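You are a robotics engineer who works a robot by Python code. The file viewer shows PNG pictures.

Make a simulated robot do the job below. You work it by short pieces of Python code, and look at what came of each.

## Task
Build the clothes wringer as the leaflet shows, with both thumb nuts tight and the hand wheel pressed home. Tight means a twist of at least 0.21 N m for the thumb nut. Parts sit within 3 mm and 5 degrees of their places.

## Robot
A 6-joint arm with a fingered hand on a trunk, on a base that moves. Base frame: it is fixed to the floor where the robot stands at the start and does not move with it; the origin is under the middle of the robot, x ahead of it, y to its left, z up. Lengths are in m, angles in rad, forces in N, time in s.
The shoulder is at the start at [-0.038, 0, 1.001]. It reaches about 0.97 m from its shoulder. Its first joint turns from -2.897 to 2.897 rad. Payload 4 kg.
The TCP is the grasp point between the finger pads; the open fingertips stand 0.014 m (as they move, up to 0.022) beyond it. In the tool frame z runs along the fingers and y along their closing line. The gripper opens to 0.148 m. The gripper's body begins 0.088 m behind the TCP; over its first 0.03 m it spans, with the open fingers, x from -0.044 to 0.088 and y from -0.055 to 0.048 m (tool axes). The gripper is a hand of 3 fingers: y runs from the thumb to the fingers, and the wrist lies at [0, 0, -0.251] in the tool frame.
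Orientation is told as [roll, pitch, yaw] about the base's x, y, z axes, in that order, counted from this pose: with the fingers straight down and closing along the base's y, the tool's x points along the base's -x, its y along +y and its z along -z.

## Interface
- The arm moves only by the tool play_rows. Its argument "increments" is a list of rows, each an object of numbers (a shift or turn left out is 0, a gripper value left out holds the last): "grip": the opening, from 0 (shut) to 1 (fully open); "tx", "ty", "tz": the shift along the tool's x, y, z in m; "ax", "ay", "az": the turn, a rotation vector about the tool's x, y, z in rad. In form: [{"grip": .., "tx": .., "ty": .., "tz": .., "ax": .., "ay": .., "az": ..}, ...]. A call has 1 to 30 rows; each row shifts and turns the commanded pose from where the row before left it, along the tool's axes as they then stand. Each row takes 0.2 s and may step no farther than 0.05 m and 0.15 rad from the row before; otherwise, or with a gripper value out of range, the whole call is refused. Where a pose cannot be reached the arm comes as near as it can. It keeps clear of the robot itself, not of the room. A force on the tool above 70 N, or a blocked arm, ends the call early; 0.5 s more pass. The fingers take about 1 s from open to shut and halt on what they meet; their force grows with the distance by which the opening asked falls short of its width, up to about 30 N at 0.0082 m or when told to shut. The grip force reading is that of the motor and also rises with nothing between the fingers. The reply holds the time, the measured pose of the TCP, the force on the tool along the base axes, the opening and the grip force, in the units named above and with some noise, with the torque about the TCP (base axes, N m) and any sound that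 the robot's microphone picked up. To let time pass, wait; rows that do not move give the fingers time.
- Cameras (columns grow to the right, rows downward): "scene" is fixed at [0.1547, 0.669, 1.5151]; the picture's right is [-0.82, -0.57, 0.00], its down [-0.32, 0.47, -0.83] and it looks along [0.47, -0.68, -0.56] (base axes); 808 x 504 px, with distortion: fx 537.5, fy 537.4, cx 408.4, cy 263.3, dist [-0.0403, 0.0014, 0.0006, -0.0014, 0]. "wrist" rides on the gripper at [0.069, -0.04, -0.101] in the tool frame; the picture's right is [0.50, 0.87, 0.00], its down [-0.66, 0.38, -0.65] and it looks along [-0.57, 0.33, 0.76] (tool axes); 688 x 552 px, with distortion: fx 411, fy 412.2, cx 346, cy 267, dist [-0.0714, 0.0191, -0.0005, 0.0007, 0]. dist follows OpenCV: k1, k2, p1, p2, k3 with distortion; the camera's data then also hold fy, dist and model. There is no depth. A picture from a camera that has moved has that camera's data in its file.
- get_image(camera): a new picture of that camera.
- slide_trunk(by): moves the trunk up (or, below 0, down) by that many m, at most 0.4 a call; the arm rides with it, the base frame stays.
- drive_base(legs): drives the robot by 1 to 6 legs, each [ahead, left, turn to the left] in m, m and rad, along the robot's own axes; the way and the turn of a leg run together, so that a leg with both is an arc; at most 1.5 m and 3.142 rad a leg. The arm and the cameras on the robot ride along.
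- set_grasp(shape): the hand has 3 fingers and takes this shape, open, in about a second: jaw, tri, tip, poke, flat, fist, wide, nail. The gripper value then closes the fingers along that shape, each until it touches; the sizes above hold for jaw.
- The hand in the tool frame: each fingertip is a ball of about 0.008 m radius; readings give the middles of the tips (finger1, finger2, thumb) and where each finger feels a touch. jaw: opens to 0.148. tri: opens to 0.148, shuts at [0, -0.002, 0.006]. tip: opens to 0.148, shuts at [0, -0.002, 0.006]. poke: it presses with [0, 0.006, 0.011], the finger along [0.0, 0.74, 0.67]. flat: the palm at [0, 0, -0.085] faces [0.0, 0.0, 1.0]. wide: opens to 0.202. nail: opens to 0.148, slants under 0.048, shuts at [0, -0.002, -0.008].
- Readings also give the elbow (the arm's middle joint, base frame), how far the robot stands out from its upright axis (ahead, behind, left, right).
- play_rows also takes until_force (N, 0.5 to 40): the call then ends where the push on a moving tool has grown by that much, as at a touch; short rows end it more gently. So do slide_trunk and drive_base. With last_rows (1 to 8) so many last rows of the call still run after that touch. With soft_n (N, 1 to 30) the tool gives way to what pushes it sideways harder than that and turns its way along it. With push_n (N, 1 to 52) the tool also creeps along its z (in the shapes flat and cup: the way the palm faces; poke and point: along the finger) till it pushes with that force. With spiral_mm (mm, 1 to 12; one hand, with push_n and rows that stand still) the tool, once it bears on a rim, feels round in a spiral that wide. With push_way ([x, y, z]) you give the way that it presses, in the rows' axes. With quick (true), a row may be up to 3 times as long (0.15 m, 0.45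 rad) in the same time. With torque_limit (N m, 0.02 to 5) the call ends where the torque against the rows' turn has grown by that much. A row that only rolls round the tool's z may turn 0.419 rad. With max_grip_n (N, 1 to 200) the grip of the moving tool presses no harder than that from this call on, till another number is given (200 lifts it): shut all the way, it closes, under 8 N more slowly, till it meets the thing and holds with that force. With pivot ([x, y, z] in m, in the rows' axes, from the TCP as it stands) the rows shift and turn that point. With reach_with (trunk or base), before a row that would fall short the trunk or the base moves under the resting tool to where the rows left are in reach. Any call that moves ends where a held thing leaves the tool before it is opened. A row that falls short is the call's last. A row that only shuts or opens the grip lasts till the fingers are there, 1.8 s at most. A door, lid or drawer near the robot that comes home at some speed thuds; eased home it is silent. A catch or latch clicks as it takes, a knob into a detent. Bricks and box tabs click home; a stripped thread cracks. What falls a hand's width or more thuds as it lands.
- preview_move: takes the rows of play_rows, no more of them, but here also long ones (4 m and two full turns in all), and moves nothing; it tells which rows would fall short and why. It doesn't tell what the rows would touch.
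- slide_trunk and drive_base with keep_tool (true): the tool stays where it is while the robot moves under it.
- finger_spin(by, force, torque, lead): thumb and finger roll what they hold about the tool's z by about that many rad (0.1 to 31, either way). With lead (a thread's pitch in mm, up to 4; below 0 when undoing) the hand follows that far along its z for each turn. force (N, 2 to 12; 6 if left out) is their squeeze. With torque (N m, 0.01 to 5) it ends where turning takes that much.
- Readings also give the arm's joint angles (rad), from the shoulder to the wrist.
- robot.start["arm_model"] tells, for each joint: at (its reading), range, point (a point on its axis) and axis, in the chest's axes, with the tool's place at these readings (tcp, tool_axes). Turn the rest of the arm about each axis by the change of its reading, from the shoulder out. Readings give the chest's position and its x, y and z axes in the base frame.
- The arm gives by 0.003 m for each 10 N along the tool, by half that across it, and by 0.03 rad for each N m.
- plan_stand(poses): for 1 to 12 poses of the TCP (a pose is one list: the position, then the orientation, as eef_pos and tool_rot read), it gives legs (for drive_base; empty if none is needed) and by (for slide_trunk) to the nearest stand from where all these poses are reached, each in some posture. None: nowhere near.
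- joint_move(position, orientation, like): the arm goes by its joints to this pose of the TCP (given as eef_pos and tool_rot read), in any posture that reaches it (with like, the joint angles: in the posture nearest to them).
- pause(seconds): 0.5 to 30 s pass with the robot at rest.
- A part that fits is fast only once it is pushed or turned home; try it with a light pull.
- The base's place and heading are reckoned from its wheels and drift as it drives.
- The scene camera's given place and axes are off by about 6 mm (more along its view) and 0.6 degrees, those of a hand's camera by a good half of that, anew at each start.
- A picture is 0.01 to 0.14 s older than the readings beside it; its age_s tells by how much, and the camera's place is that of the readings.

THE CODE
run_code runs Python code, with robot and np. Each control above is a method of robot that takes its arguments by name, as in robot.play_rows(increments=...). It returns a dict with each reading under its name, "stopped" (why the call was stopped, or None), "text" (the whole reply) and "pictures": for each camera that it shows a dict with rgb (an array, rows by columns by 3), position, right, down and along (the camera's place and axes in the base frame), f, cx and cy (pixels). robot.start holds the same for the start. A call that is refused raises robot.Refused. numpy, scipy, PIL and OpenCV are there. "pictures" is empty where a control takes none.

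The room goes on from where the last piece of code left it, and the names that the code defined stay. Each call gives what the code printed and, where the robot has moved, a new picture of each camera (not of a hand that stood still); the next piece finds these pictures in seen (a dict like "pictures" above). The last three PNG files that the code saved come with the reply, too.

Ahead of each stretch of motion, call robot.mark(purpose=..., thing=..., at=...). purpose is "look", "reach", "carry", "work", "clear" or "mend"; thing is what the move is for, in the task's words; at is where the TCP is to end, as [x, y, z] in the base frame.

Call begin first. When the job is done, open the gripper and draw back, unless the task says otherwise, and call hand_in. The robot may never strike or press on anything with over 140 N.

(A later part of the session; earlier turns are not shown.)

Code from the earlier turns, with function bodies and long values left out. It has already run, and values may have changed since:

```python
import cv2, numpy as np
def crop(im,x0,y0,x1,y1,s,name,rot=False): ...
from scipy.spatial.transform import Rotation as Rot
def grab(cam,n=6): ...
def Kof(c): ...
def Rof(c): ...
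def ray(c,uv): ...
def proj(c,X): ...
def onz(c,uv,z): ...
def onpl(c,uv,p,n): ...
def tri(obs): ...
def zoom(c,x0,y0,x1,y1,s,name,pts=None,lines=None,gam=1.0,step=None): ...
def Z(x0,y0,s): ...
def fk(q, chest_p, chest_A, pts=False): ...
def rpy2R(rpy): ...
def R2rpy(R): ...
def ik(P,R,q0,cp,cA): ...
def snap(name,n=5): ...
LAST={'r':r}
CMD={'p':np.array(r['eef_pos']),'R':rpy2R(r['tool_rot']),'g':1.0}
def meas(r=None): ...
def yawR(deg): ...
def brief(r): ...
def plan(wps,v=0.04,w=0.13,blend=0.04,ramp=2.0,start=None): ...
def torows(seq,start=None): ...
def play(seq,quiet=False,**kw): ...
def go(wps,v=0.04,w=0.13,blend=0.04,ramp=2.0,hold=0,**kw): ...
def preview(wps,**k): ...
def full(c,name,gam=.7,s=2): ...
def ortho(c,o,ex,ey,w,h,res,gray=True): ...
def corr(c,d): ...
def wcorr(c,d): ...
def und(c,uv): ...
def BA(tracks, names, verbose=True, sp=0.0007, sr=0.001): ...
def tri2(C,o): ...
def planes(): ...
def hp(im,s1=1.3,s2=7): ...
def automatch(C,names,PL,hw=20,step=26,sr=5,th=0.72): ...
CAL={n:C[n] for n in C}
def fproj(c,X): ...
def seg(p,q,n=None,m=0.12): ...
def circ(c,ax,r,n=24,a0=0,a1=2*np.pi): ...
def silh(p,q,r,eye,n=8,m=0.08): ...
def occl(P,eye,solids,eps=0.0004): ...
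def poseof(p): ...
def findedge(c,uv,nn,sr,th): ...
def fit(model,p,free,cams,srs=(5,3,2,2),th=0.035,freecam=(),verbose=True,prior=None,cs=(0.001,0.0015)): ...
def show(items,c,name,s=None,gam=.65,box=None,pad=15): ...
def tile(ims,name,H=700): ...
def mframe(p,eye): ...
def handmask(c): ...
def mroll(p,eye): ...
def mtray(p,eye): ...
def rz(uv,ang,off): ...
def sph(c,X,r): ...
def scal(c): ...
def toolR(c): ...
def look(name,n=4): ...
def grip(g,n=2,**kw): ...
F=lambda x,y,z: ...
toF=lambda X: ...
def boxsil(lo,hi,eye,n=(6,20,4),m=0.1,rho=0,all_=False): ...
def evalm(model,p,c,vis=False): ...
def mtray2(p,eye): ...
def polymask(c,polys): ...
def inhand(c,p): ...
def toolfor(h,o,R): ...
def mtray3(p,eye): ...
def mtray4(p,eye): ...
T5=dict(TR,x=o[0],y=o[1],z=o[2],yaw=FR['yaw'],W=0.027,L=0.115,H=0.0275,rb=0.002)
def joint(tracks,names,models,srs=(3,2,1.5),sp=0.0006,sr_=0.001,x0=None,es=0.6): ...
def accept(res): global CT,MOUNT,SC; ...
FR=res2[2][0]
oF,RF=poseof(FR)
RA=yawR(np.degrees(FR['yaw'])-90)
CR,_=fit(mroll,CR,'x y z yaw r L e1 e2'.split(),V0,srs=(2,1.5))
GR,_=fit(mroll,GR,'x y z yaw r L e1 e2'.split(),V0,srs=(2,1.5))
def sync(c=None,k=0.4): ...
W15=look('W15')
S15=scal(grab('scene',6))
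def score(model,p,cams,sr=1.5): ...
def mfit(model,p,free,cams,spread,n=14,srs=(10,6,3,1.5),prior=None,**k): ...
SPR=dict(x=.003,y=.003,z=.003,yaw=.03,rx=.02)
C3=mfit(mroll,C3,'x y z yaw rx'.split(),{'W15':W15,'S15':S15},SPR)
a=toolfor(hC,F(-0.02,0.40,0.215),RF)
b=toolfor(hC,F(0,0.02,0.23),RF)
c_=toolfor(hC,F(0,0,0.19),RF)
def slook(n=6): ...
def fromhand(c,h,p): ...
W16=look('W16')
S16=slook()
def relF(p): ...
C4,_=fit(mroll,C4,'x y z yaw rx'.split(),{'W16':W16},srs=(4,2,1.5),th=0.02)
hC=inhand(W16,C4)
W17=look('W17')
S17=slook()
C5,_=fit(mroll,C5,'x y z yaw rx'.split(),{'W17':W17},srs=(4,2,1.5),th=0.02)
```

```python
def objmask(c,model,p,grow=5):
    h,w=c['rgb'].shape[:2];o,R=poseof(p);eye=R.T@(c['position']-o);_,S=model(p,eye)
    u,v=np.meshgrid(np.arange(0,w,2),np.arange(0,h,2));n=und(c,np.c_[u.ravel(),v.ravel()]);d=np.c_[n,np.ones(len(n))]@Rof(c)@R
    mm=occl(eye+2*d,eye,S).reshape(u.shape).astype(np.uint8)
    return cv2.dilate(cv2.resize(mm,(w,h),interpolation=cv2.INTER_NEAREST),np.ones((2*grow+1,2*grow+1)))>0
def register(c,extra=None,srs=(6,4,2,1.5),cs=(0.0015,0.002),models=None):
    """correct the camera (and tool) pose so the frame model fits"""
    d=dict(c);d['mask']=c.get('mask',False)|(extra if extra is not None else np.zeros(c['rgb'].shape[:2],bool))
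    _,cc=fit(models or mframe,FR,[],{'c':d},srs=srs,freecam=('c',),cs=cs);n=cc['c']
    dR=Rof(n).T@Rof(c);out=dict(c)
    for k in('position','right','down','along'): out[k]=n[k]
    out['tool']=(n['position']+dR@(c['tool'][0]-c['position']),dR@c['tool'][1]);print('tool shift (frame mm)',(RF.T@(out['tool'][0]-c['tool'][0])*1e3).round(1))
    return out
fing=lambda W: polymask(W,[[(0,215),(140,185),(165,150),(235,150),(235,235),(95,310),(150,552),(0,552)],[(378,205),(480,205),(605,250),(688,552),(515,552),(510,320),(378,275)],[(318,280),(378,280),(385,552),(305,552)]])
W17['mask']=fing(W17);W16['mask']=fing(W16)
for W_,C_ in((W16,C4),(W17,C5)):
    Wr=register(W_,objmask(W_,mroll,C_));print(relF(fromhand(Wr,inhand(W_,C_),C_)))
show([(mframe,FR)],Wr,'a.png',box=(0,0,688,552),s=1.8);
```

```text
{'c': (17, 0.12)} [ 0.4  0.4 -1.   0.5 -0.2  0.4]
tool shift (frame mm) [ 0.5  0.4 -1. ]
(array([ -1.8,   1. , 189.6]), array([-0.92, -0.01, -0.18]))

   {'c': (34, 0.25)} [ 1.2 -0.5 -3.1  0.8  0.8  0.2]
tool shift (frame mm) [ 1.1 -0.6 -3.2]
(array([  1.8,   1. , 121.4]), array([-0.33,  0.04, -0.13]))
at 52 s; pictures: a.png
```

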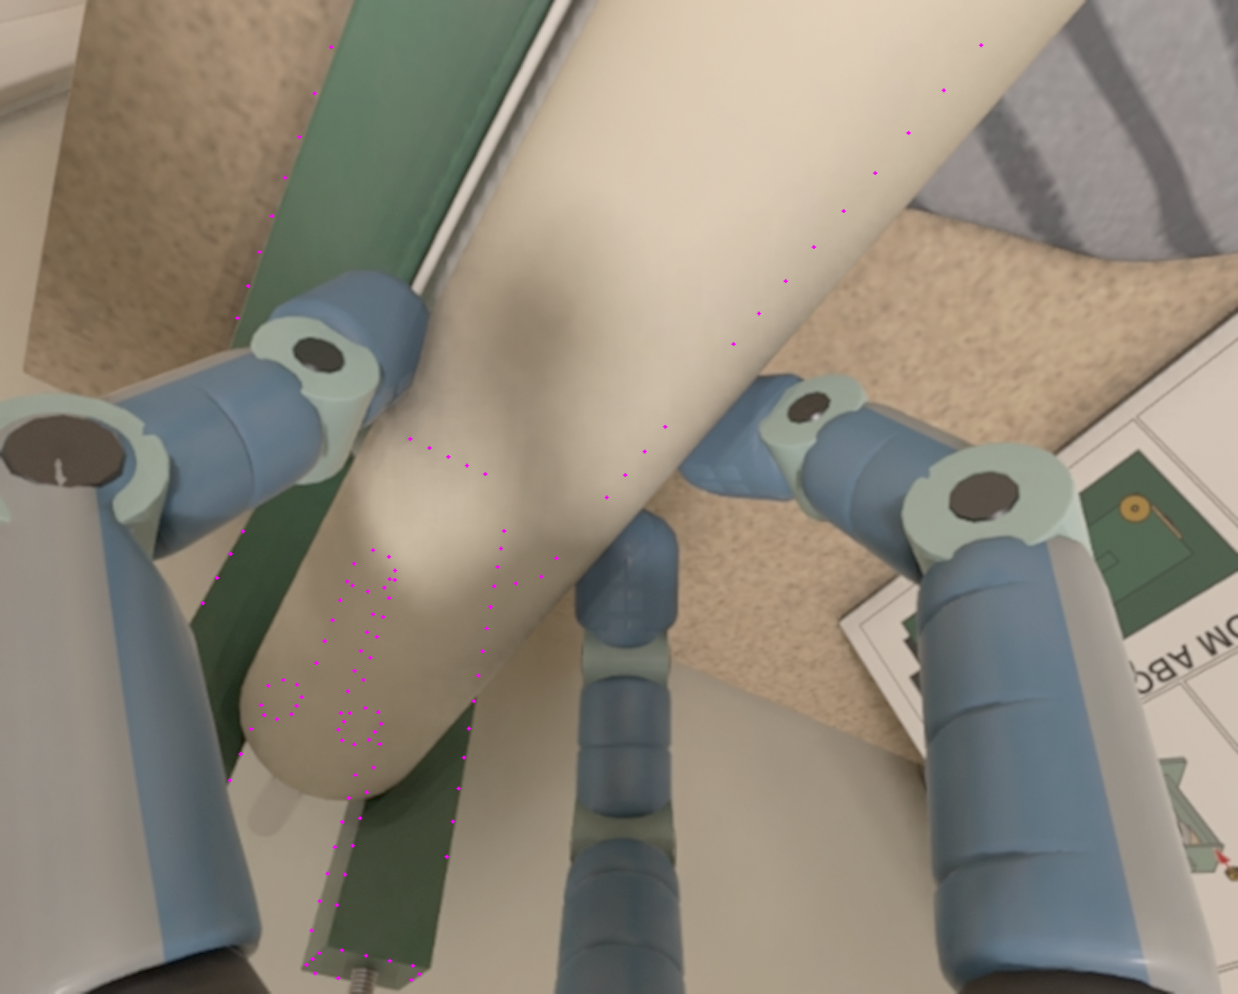

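```python
sync(W17,0);p0=CMD['p'].copy();R1=Rot.from_rotvec(RF@np.radians([0.3,0,0.13])).as_matrix()@CMD['R']
p1=p0+RF@[-0.0013,-0.0013,0]
r=go([(p1-[0,0,0.002],R1,None),(p1-[0,0,0.064],R1,None)],v=0.005,blend=0.001,ramp=0,until_force=5)
W18=look('W18');W18['mask']=fing(W18);S18=slook()
C6=fromhand(W18,hC,C4);C6['ry']=0;C6,_=fit(mroll,C6,'x y z yaw rx'.split(),{'W18':W18},srs=(6,4,2,1.5),th=0.02);print(relF(C6),inhand(W18,C6)[0])
tile([show([(mroll,C6),(mframe,FR)],S18,None,box=(395,120,495,270)),show([(mroll,C6),(mframe,FR)],W18,None,box=(0,0,688,552),s=1.8)],'a.png',900)
```

```text
t 55.1 pos [0.6949, -0.2495, 0.9491] rpy° [ -0.4    1.03 -77.35] F [-1.0, 0.4, -5.0] M [-0.01, -0.07, -0.07] open 0.0517 gf 29.6 stop stopped in row 13: the force on the tool changed by as much as was asked; the commanded pose now lies on the row's line, as far along as the tool got
    fingertips: [[0.0105, 0.0128, 0.0032], [-0.0185, 0.0118, 0.0025], [0.0001, -0.0426, 0.007]] | touch: [[0.0104, 0.0093, 0.0052], [-0.0186, 0.0069, 0.006], [0.0003, -0.0387, 0.0048]] | joint angles: [0.532, 0.421, 0.0, 1.723, 0.115, 0.885, -0.82] | joints allow a turn about the tool's z of: [3.84, -2.094] | stopped in row 13: the force on the tool changed by as much as was asked; the commanded pose now lies on the row's line, as far along as the tool got
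x=0.6795±0.1, y=-0.2492±0.5, z=0.9444±0.1, yaw=9.53°±0.04, rx=-0.60°±0.10
   {'W18': (52, 0.1)} 
(array([ 0.3, -1.4, 67.3]), array([-0.6 ,  0.  , -0.17])) [ 0.0033 -0.0158  0.0044]
at 55 s; pictures: scene, wrist, a.png
```

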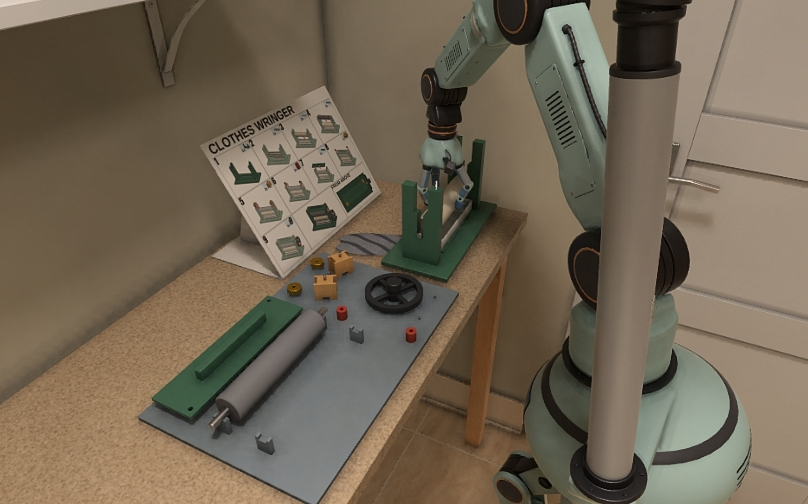

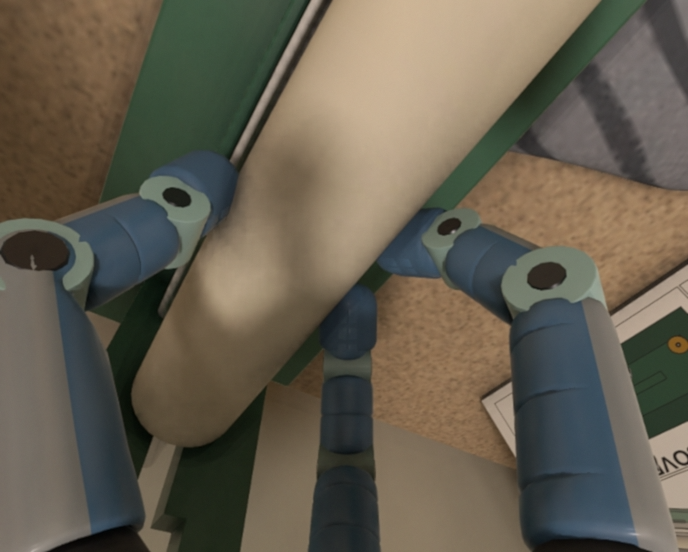

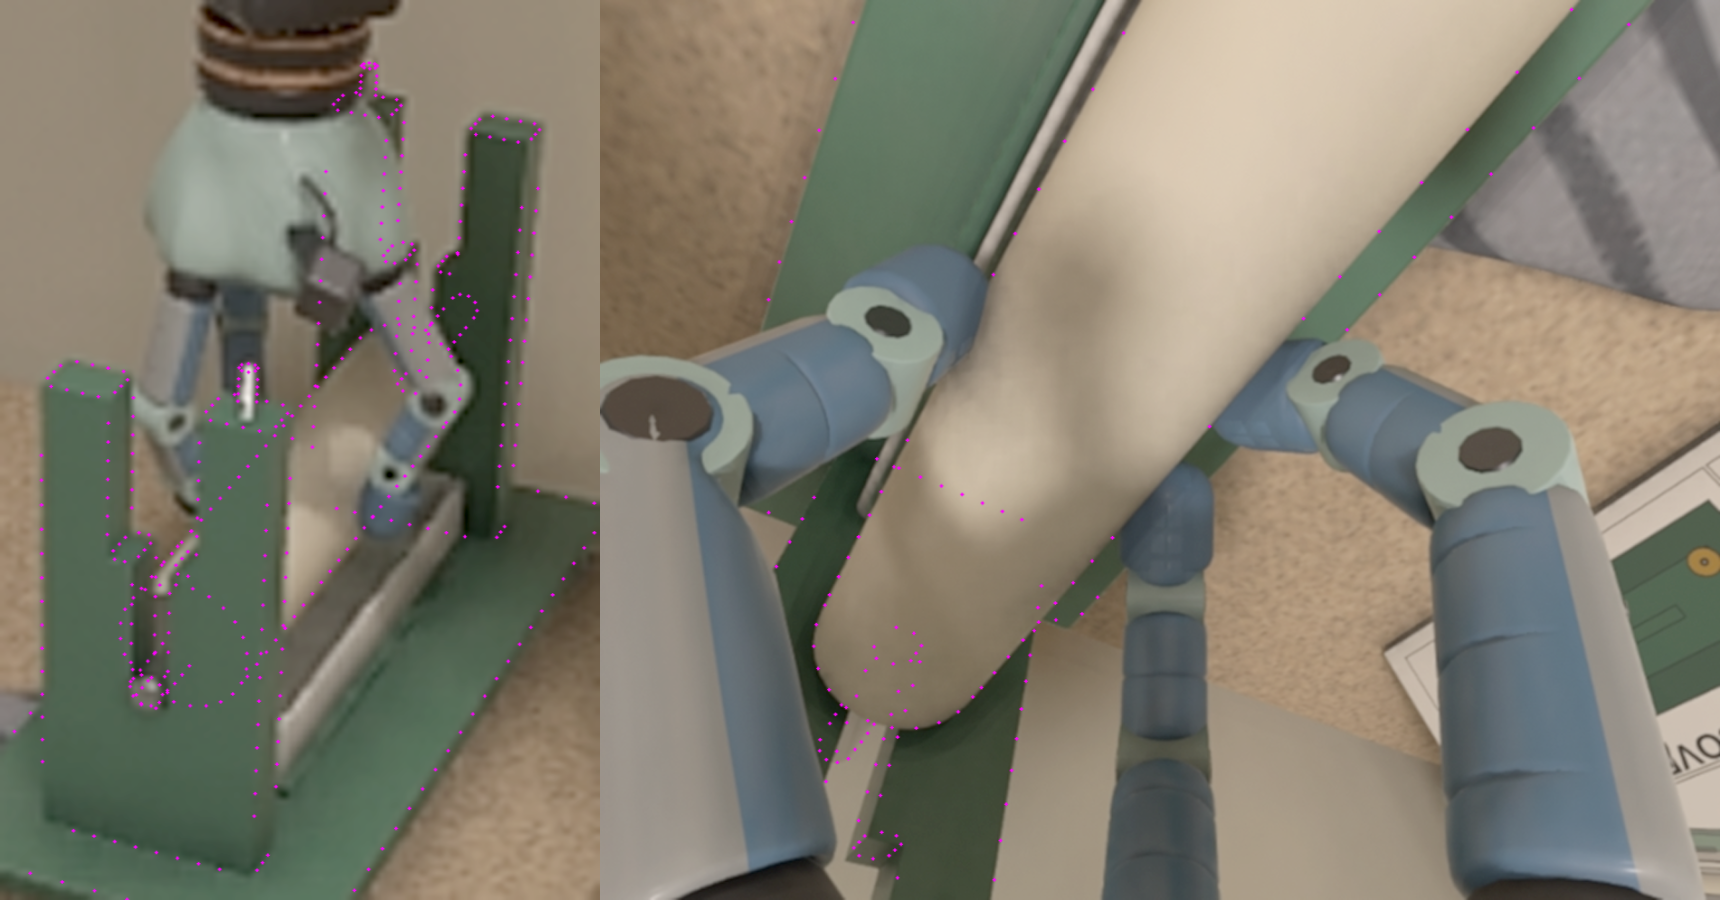

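```python
Wr=register(W18,objmask(W18,mroll,C6)|polymask(W18,[[(150,330),(310,0),(340,0),(170,340)]]));print(relF(fromhand(Wr,inhand(W18,C6),C6)))
show([(mframe,FR)],Wr,'a.png',box=(0,150,450,552),s=2.5);
```

```text
{'c': (44, 0.33)} [ 0.5 -0.3 -1.4  0.4  0.2 -0.2]
tool shift (frame mm) [ 0.4 -0.4 -1.4]
(array([ 0.7, -1.7, 65.9]), array([-0.58,  0.01, -0.18]))
at 55 s; pictures: a.png
```

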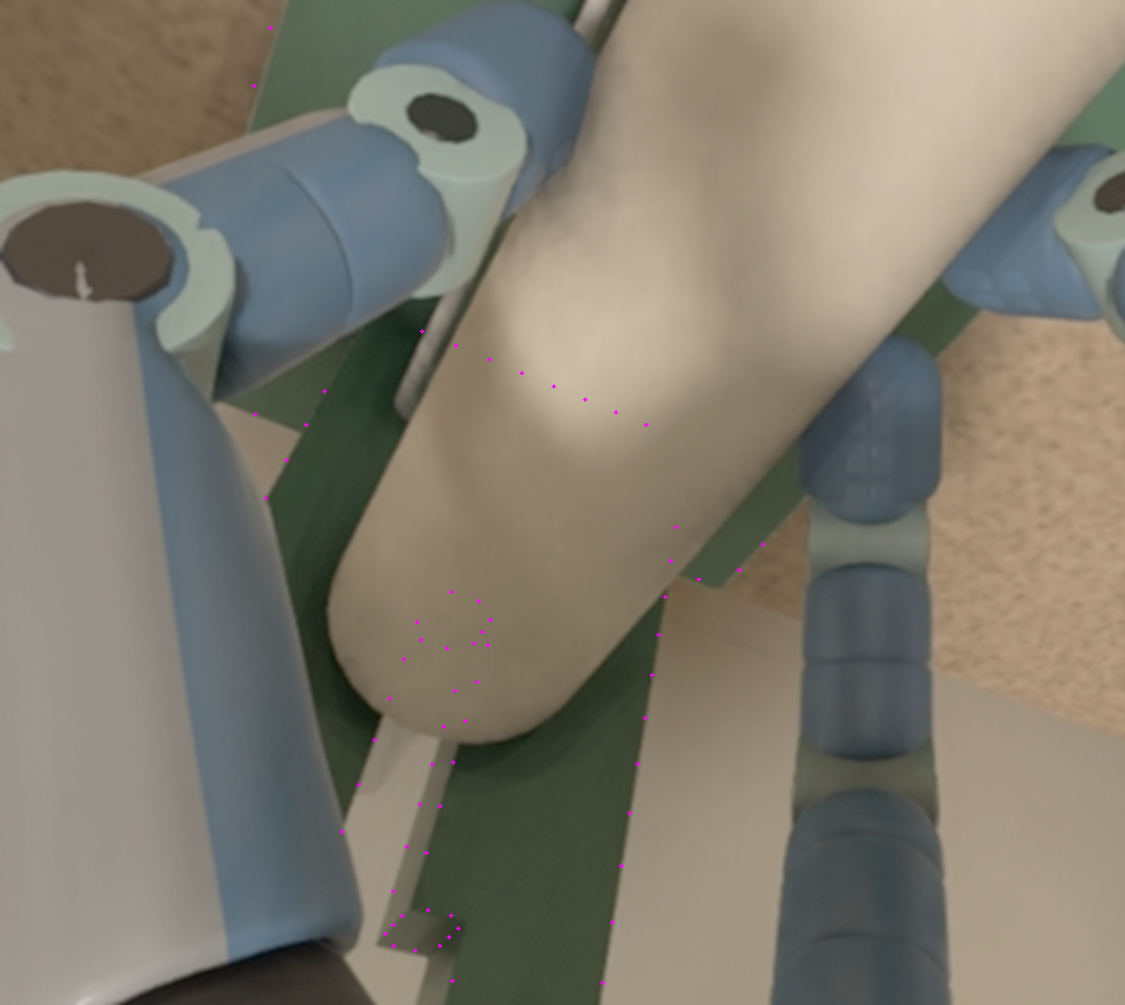

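```python
p0=CMD['p'].copy()
r=go([(p0+RF@[0,0.0013,0],None,None),(p0+RF@[0,0.0013,-0.002],None,None)],v=0.002,ramp=0,blend=0)
robot.mark(purpose='clear',thing='lower (cream) roller',at=F(-0.01,0,0.2).tolist())
r=grip(0.6,2,quiet=True)
p0=CMD['p'].copy()
r=go([(p0+[0,0,0.07],None,None),(F(-0.02,0.03,0.215),RA,None)],v=0.04,blend=0.03)
W19=look('W19');W19['mask']=handmask(W19);S19=slook(8)
def mplate(p,eye):
    W,L,T,hw,hl,hh=[p[k] for k in('W','L','T','hw','hl','hh')]
    E=[]
    for k in(1,-1):
        E+=[seg((k*W,-L,0),(k*W,L,0),24,.03),seg((-W,k*L,0),(W,k*L,0),8,.1),circ((-k*p['Bs'],k*p['Am'],0),(0,0,1),p['rh'],12)]
    E+=boxsil((-hw,-hl,0),(hw,hl,hh),eye,n=(2,14,3),m=0.2,rho=0.0015)
    return E,[('b',(-W,-L,-T),(W,L,0)),('b',(-hw+.0005,-hl+.0005,-0.002),(hw-.0005,hl-.0005,hh-.0005))]
PL=dict(x=0.759,y=0.294,z=0.890,yaw=np.radians(8.3),W=0.04,L=0.14,T=0.008,hw=0.007,hl=0.07,hh=0.02,Bs=0.028,Am=0.13,rh=0.004)
VP={n:CAL[n] for n in('S0','W0','W1','W3','W4','W13')}
PL=mfit(mplate,PL,'x y z yaw W L hw hl hh'.split(),VP,dict(x=.002,y=.002,z=.001,yaw=.01,hl=.004,hh=.003),n=6,srs=(5,3,1.5))
tile([show([(mplate,PL)],CAL[n],None) for n in('S0','W1')],'a.png',600)
show([(mframe,FR),(mtray4,T5),(mroll,dict(C6,x=oF[0],y=oF[1],z=oF[2]+0.0655,rx=0,yaw=FR['yaw']))],W19,'b.png',box=(0,0,688,552),s=1.8);
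```

```text
t 55.6 pos [0.6948, -0.2492, 0.949] rpy° [ -0.17   0.97 -77.29] F [0.1, -1.8, -0.8] M [-0.05, -0.06, 0.02] open 0.0517 gf 30.1 stop None
    fingertips: [[0.0105, 0.0128, 0.0032], [-0.0185, 0.0118, 0.0025], [0.0001, -0.0426, 0.007]] | touch: [[0.0094, 0.0087, 0.0049], [-0.0186, 0.0063, 0.0045], [0.0005, -0.039, 0.0056]] | joint angles: [0.531, 0.419, 0.0, 1.726, 0.115, 0.88, -0.82] | joints allow a turn about the tool's z of: [3.84, -2.094]
t 59.9 pos [0.6529, -0.2214, 1.093] rpy° [  0.57   0.11 -80.33] F [-0.3, 0.1, -0.5] M [0.01, 0.02, -0.01] open 0.0889 gf 0.0 stop None
    fingertips: [[0.0452, 0.0262, 0.005], [-0.0459, 0.0259, 0.0053], [0.001, -0.0532, 0.0061]] | joint angles: [0.55, 0.119, 0.0, 1.74, 0.096, 1.147, -0.75] | joints allow a turn about the tool's z of: [3.665, -2.269]
score 330.1
x=0.7599±0.2, y=0.2949±0.1, z=0.8898±0.1, yaw=8.14°±0.05, W=0.0403±0.1, L=0.1409±0.2, hw=0.0062±0.2, hl=0.0729±0.3, hh=0.0219±0.3
   {'S0': (120, 0.11), 'W0': (78, 0.13), 'W1': (96, 0.1), 'W3': (23, 0.32), 'W4': (26, 0.29), 'W13': (46, 0.23)}
at 60 s; pictures: scene, wrist, a.png, b.png
```

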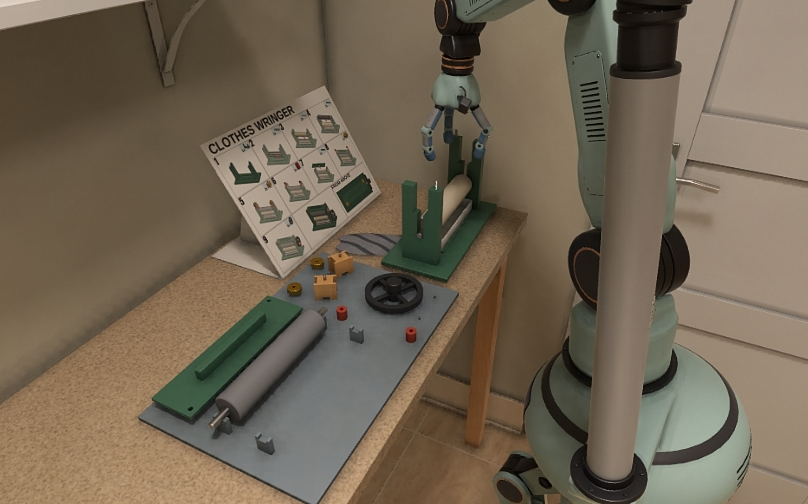

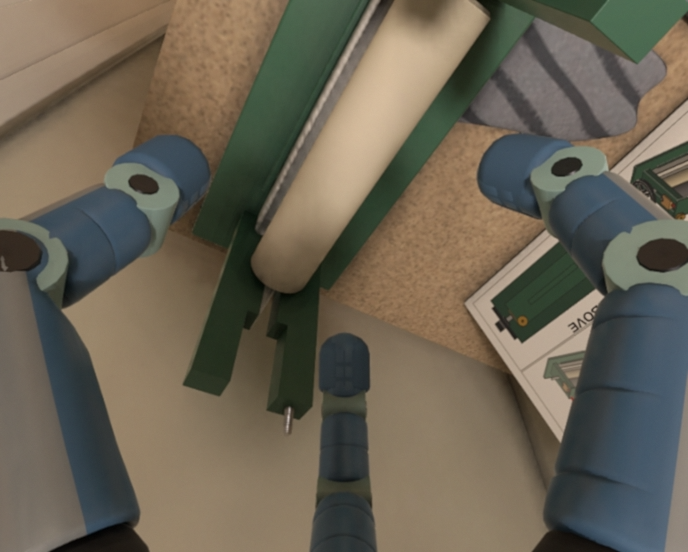

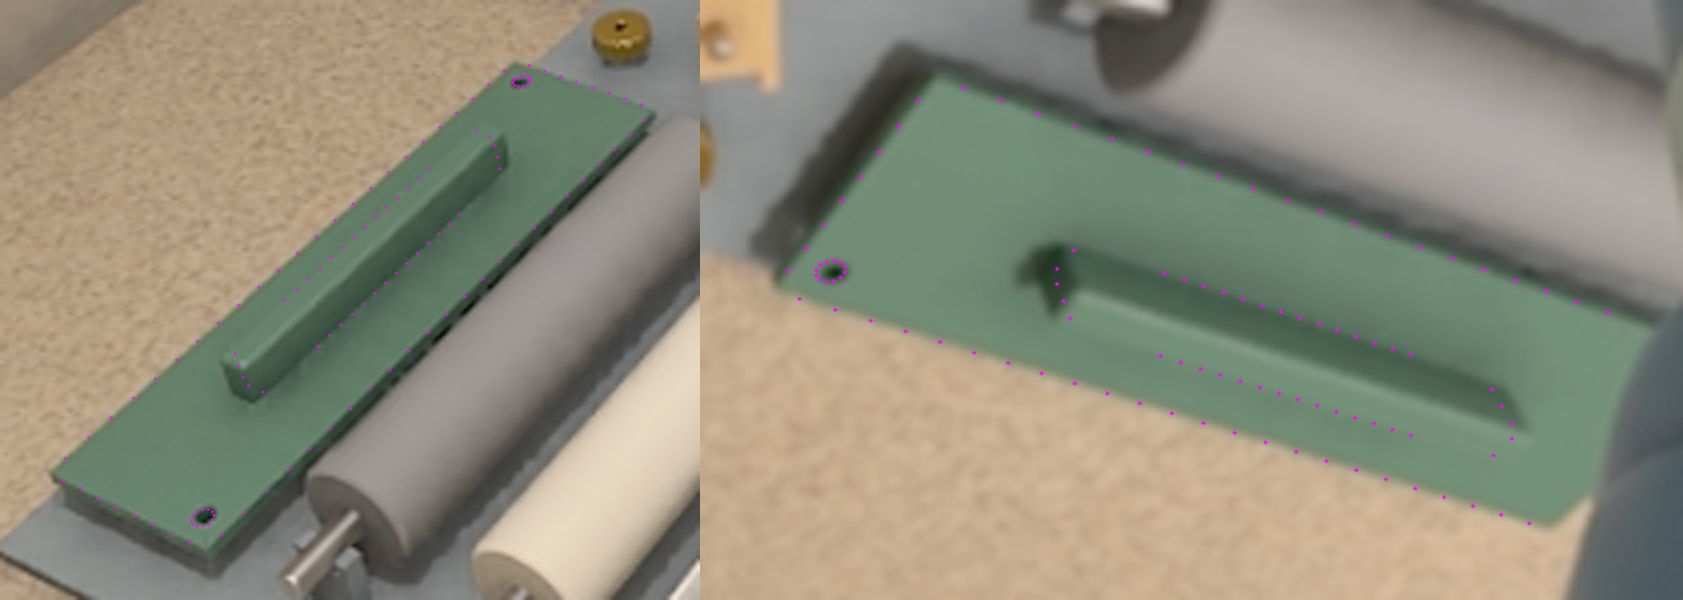

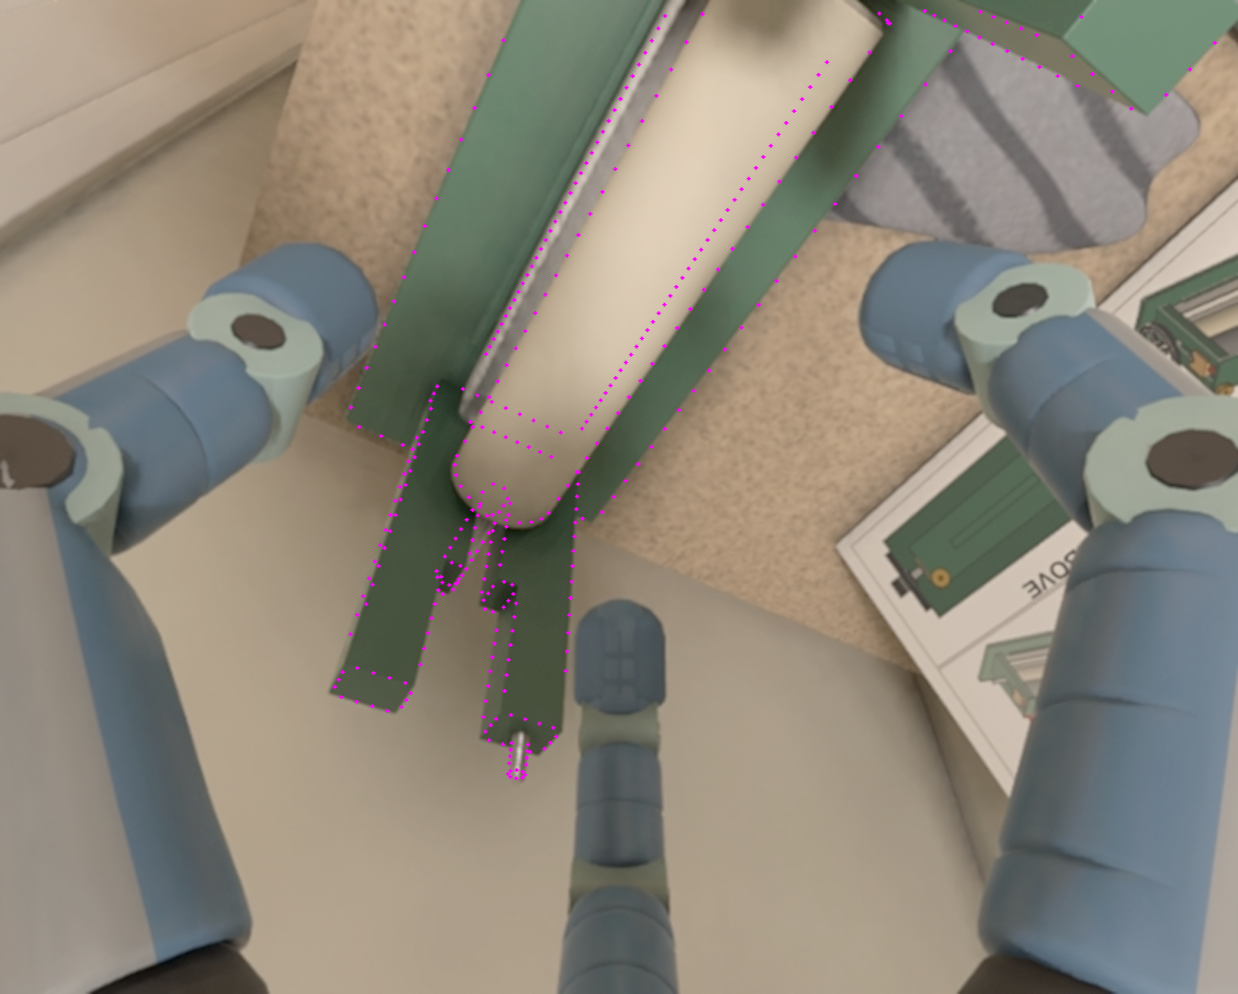

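```python
CRF=dict(CR,x=oF[0],y=oF[1],z=oF[2]+0.0655,yaw=FR['yaw'],L=0.11,r=0.024)
W19['mask']=polymask(W19,[[(0,215),(105,165),(140,130),(210,135),(212,200),(160,255),(70,305),(150,552),(0,552)],[(472,135),(560,130),(688,220),(688,552),(545,552),(600,290),(480,210)],[(318,328),(374,328),(380,552),(308,552)]])
Wr=register(W19,objmask(W19,mroll,CRF)|polymask(W19,[[(250,235),(365,0),(400,0),(265,240)]]))
C7,_=fit(mroll,CRF,'x y z'.split(),{'W':Wr},srs=(3,2,1.5));print(relF(C7))
oG,RG=poseof(GR);Rg=yawR(np.degrees(GR['yaw'])-90+0.1)
pg=oG+RG@[0.0100,0.0,0.003];sync(W19)
robot.mark(purpose='reach',thing='upper (grey) roller',at=pg.tolist())
r=go([(F(-0.01,0.22,0.225),None,None),(pg+[0,-0.01,0.12],Rg,None),(pg+[0,0,0.055],Rg,None)],v=0.04,blend=0.06)
W20=look('W20');W20['mask']=W19['mask']
G2,_=fit(mroll,GR,'x y yaw'.split(),{'W':W20},srs=(4,2,1.5))
show([(mroll,G2),(mplate,PL)],W20,'a.png',box=(0,0,688,552),s=1.8);
```

```text
{'c': (167, 0.3)} [-0.  -0.7 -0.4  0.6 -1.5  1.8]
tool shift (frame mm) [ 0.1 -0.5 -0.4]
x=0.6797±0.1, y=-0.2478±0.1, z=0.9418±0.4
   {'W': (67, 0.35)} 
(array([ 0.8,  0. , 64.7]), array([0., 0., 0.]))
t 63.7 pos [0.6846, 0.2832, 0.9603] rpy° [ -0.11   0.17 -81.99] F [-0.7, -0.3, -1.2] M [0.01, 0.0, 0.02] open 0.0889 gf 0.0 stop None
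    fingertips: [[0.0452, 0.0262, 0.005], [-0.0459, 0.0259, 0.0053], [0.001, -0.0532, 0.0061]] | joint angles: [-0.597, 0.421, 0.0, 1.698, -0.108, 0.897, 0.518] | joints allow a turn about the tool's z of: [2.443, -3.491]
x=0.6744±0.1, y=0.2793±0.3, yaw=8.01°±0.06
   {'W': (46, 0.29)}
at 64 s; pictures: scene, wrist, a.png
```

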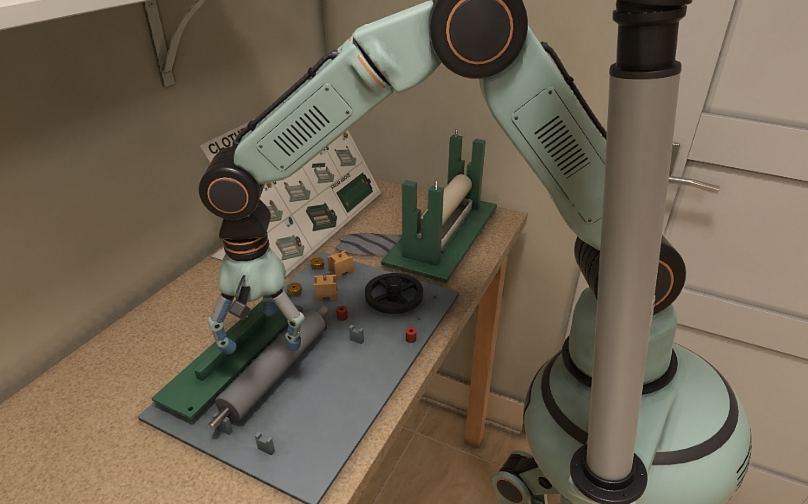

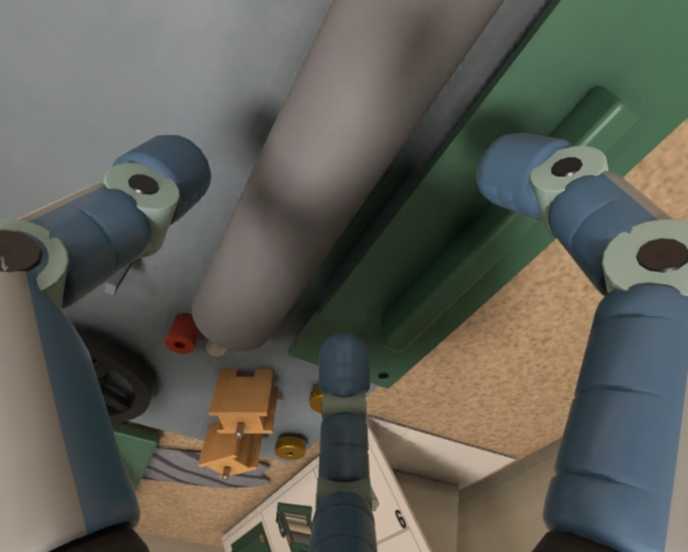

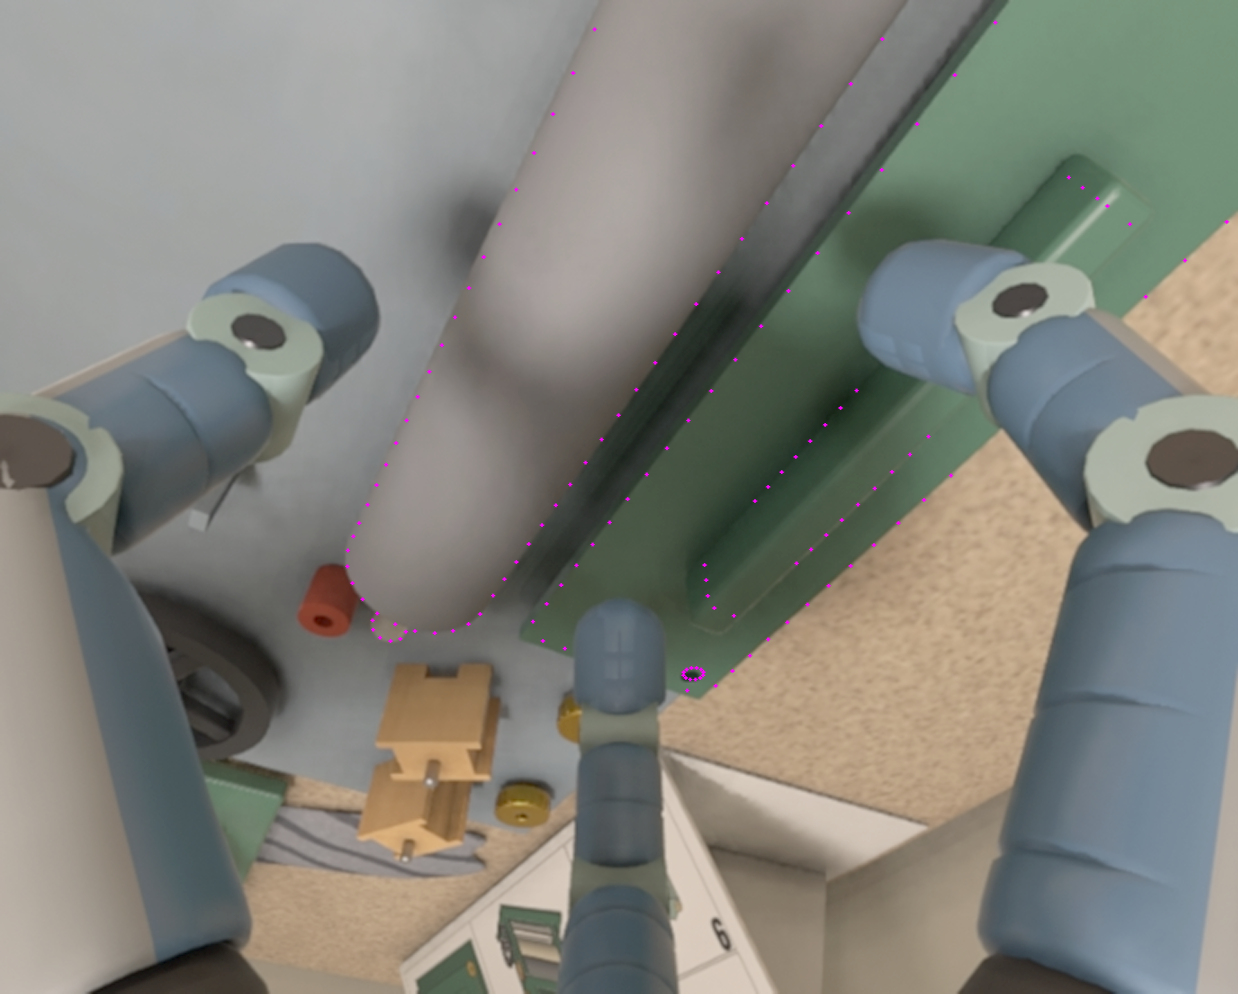

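```python
sync(W20)
oG,RG=poseof(G2);pg=oG+RG@[0.0105,0.0,0.0035]
r=go([(pg+[0,0,0.03],Rg,None),(pg,Rg,None)],v=0.015,blend=0.01)
def close(force=None,need=3,tries=6,frac=0.85):
    kw={'max_grip_n':force} if force else {}
    r=grip(0.0,3,quiet=True,**kw);want=frac*min(force or 30,30)
    for i in range(tries):
        tl=[l for l in r['text'].split('\n') if l.startswith('touch')]
        n=tl[0].count('[')-1 if tl else 0
        if n>=need and r['grasp_force']>want: break
        r=robot.pause(seconds=0.6);LAST['r']=r
    brief(r);return r
r=close(25)
```

```text
t 65.2 pos [0.6844, 0.2796, 0.9038] rpy° [ -0.11   0.06 -81.82] F [0.2, 0.5, -0.4] M [0.02, 0.01, 0.0] open 0.0889 gf 0.1 stop None
    fingertips: [[0.0452, 0.0262, 0.005], [-0.0459, 0.0259, 0.0053], [0.001, -0.0532, 0.0061]] | joint angles: [-0.583, 0.508, 0.0, 1.735, -0.119, 0.773, 0.52] | joints allow a turn about the tool's z of: [2.443, -3.491]
t 67.3 pos [0.686, 0.2813, 0.9031] rpy° [  0.     0.06 -81.82] F [2.7, 0.3, -0.7] M [0.03, -0.06, 0.0] open 0.0554 gf 25.3 stop None
    mean force: [0.47, -0.07, -0.09] | fingertips: [[0.0196, 0.0165, 0.0025], [-0.0175, 0.0173, 0.0024], [-0.0005, -0.0401, 0.0059]] | touch: [[0.0182, 0.0101, 0.0023], [-0.0173, 0.0124, 0.0017], [0.0003, -0.0359, 0.005]] | joint angles: [-0.581, 0.508, 0.0, 1.735, -0.12, 0.771, 0.52] | joints allow a turn about the tool's z of: [2.443, -3.491]
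at 67 s; pictures: scene, wrist
```

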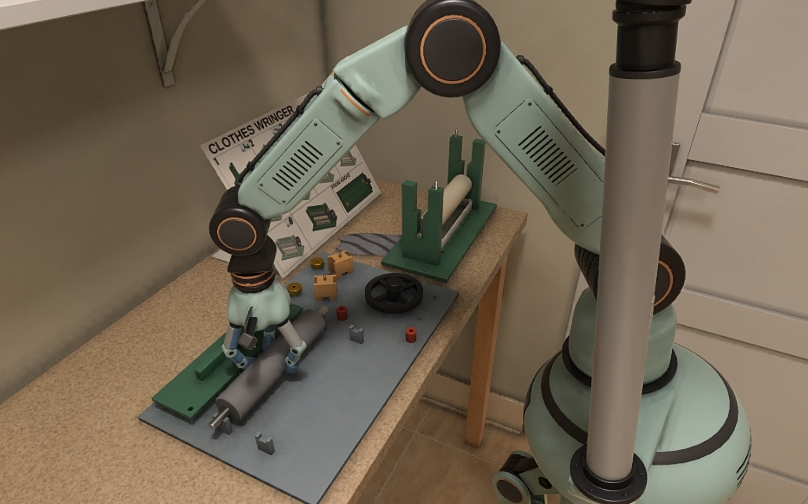

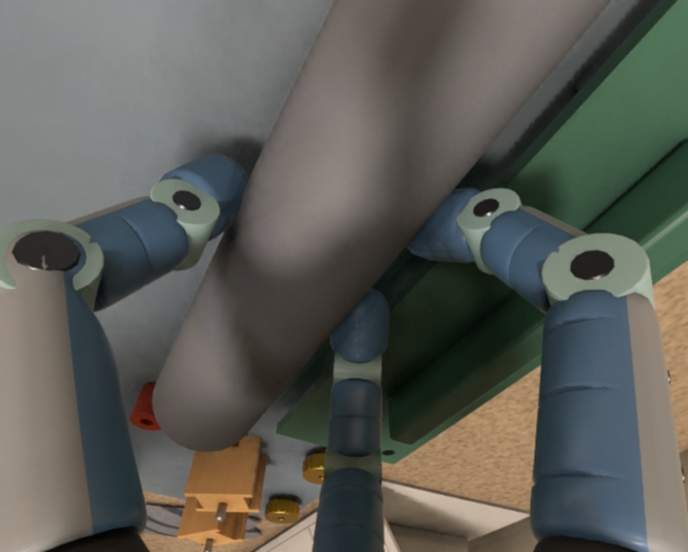

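```python
W21=look('W21');hG=inhand(W21,dict(G2,rx=0,ry=0));hG=(np.array([0,-0.013,0.003]),hG[1]);sync(W21)
robot.mark(purpose='carry',thing='upper (grey) roller',at=F(0.013,0,0.117).tolist())
p0=CMD['p'].copy()
r=go([(p0+[0,0,0.05],None,None),toolfor(hG,F(0.03,0.42,0.215),RF),toolfor(hG,F(0,0.02,0.232),RF),toolfor(hG,F(0,0,0.195),RF)],v=0.033,blend=0.06,ramp=3,hold=1)
W22=look('W22');W22['mask']=fing(W22);S22=slook()
G3=fromhand(W22,hG,dict(G2,r=0.024,L=0.11,e1=0.143,e2=0.143));G3['ry']=0
G3=mfit(mroll,G3,'x y z yaw rx'.split(),{'W':W22},SPR,n=8,th=0.025);print(relF(G3),inhand(W22,G3)[0])
tile([show([(mroll,G3)],S22,None),show([(mroll,G3),(mframe,FR)],W22,None,box=(0,0,688,552),s=1.8)],'a.png',850)
```

```text
t 72.7 pos [0.6922, -0.247, 1.0753] rpy° [  0.29   0.06 -79.76] F [0.0, -0.1, -6.3] M [-0.03, -0.09, -0.06] open 0.0514 gf 24.9 stop None
    fingertips: [[0.0138, 0.0137, 0.0021], [-0.0129, 0.0145, 0.0018], [0.0003, -0.0411, 0.0058]] | touch: [[0.0136, 0.0096, 0.0023], [-0.0129, 0.0099, 0.0021], [0.0, -0.0365, 0.0064]] | joint angles: [0.552, 0.251, 0.0, 1.597, 0.094, 1.159, -0.763] | joints allow a turn about the tool's z of: [3.665, -2.269]
score 35.9
x=0.6778±0.1, y=-0.2458±0.6, z=1.0733±0.2, yaw=11.70°±0.07, rx=-1.89°±0.16
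   {'W': (40, 0.11)} 
(array([ -0.8,   2.3, 196.1]), array([-1.89,  0.  ,  2.  ])) [ 0.0034 -0.0143  0.0021]
at 73 s; pictures: scene, wrist, a.png
```

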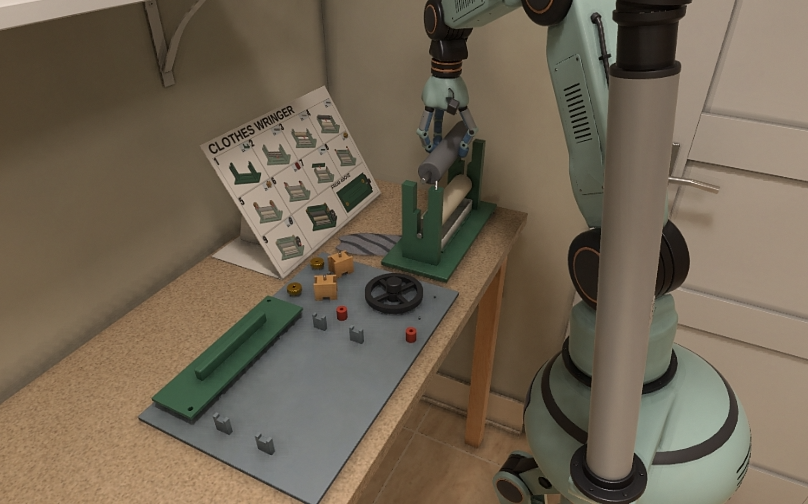

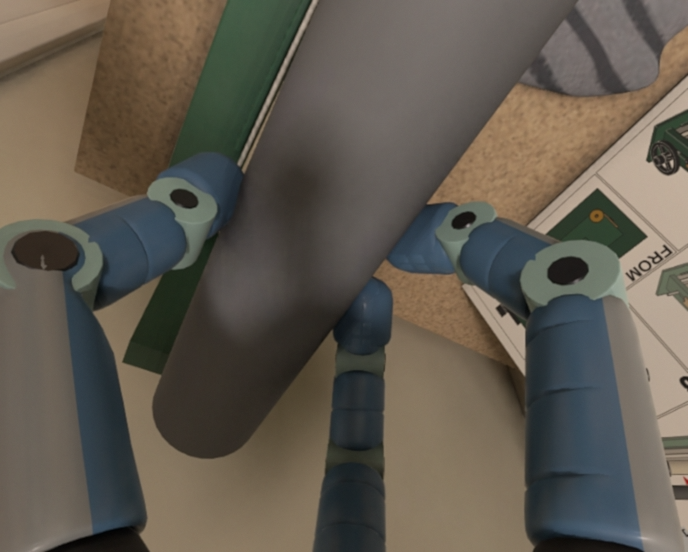

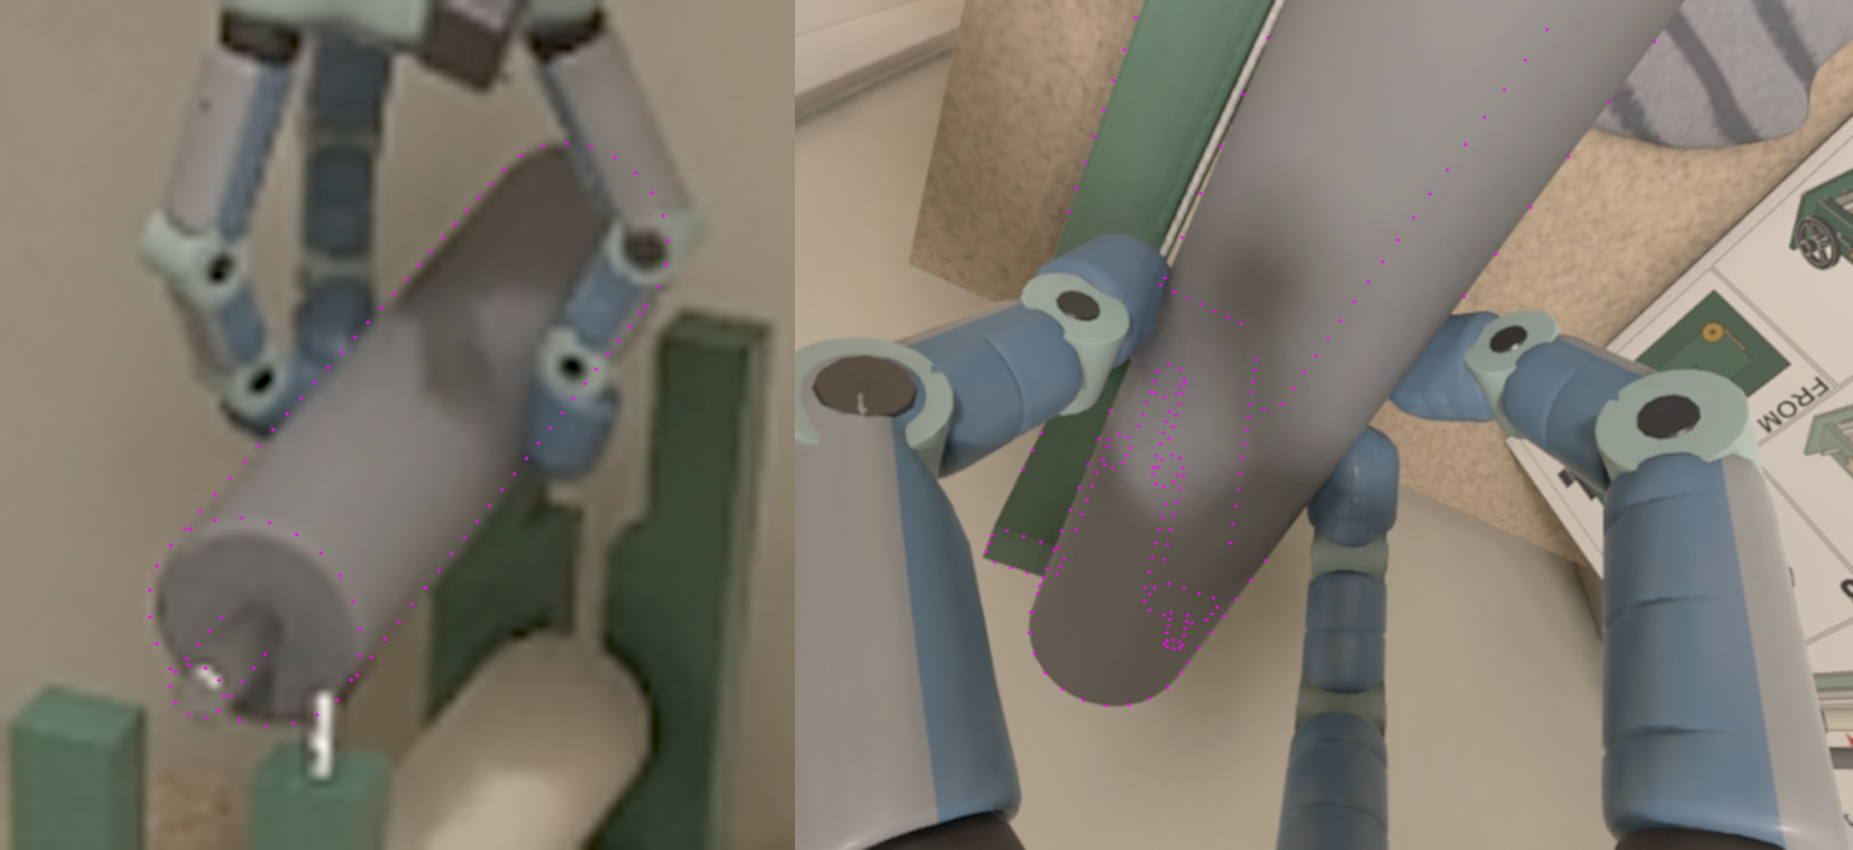

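```python
W21['mask']=fing(W21)
Gq=dict(G3,x=G2['x'],y=G2['y'],z=G2['z'],yaw=G2['yaw'],rx=0);Gq,_=fit(mroll,Gq,'x y yaw'.split(),{'W':W21},srs=(6,3,1.5),th=0.025);print('at pick',inhand(W21,Gq)[0])
hG=inhand(W22,G3);hG=(hG[0]-[0.001,0,0],hG[1]);sync(W22)
r=go([toolfor(hG,F(-0.0005,0,0.18),RF),toolfor(hG,F(-0.0005,0,0.1265),RF)],v=0.015,w=0.02,blend=0.01,hold=1)
W23=look('W23');W23['mask']=fing(W23);S23=slook()
G4=fromhand(W23,hG,G3);G4['ry']=0;G4,_=fit(mroll,G4,'x y z yaw rx'.split(),{'W':W23},srs=(4,2,1.5),th=0.02);print(relF(G4),inhand(W23,G4)[0])
Wr=register(W23,objmask(W23,mroll,G4)|objmask(W23,mroll,CRF,12));print(relF(fromhand(Wr,inhand(W23,G4),G4)))
tile([show([(mroll,G4),(mframe,FR)],S23,None,box=(395,120,495,250)),show([(mroll,fromhand(Wr,inhand(W23,G4),G4)),(mframe,FR)],Wr,None,box=(0,0,688,552),s=1.8)],'a.png',900)
```

```text
x=0.6738±0.1, y=0.2813±0.2, yaw=8.11°±0.04
   {'W': (39, 0.21)} 
at pick [ 0.0016 -0.0121  0.0022]
t 74.6 pos [0.6916, -0.249, 1.0063] rpy° [  0.29   2.35 -81.7 ] F [0.8, 0.1, -7.0] M [-0.03, -0.11, 0.0] open 0.0518 gf 25.0 stop None
    fingertips: [[0.0138, 0.0137, 0.0021], [-0.0126, 0.0142, 0.002], [0.0005, -0.0417, 0.0065]] | touch: [[0.014, 0.0083, 0.0027], [-0.0132, 0.0102, 0.0022], [-0.0004, -0.0376, 0.0059]] | joint angles: [0.557, 0.342, 0.0, 1.674, 0.136, 1.019, -0.768] | joints allow a turn about the tool's z of: [3.665, -2.094]
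x=0.6759±0.1, y=-0.2470±0.7, z=1.0038±0.1, yaw=9.69°±0.05, rx=-0.24°±0.14
   {'W': (41, 0.11)} 
(array([ -2.8,   1.4, 126.7]), array([-0.24,  0.  , -0.01])) [ 0.0042 -0.0149  0.0024]

   {'c': (36, 0.24)} [ 0.8  1.2 -2.3  0.6  2.7  2.1]
tool shift (frame mm) [ 0.9  1.3 -2.5]
(array([ -2. ,   2.6, 124.3]), array([-0.18,  0.15,  0.11]))
at 75 s; pictures: scene, wrist, a.png
```

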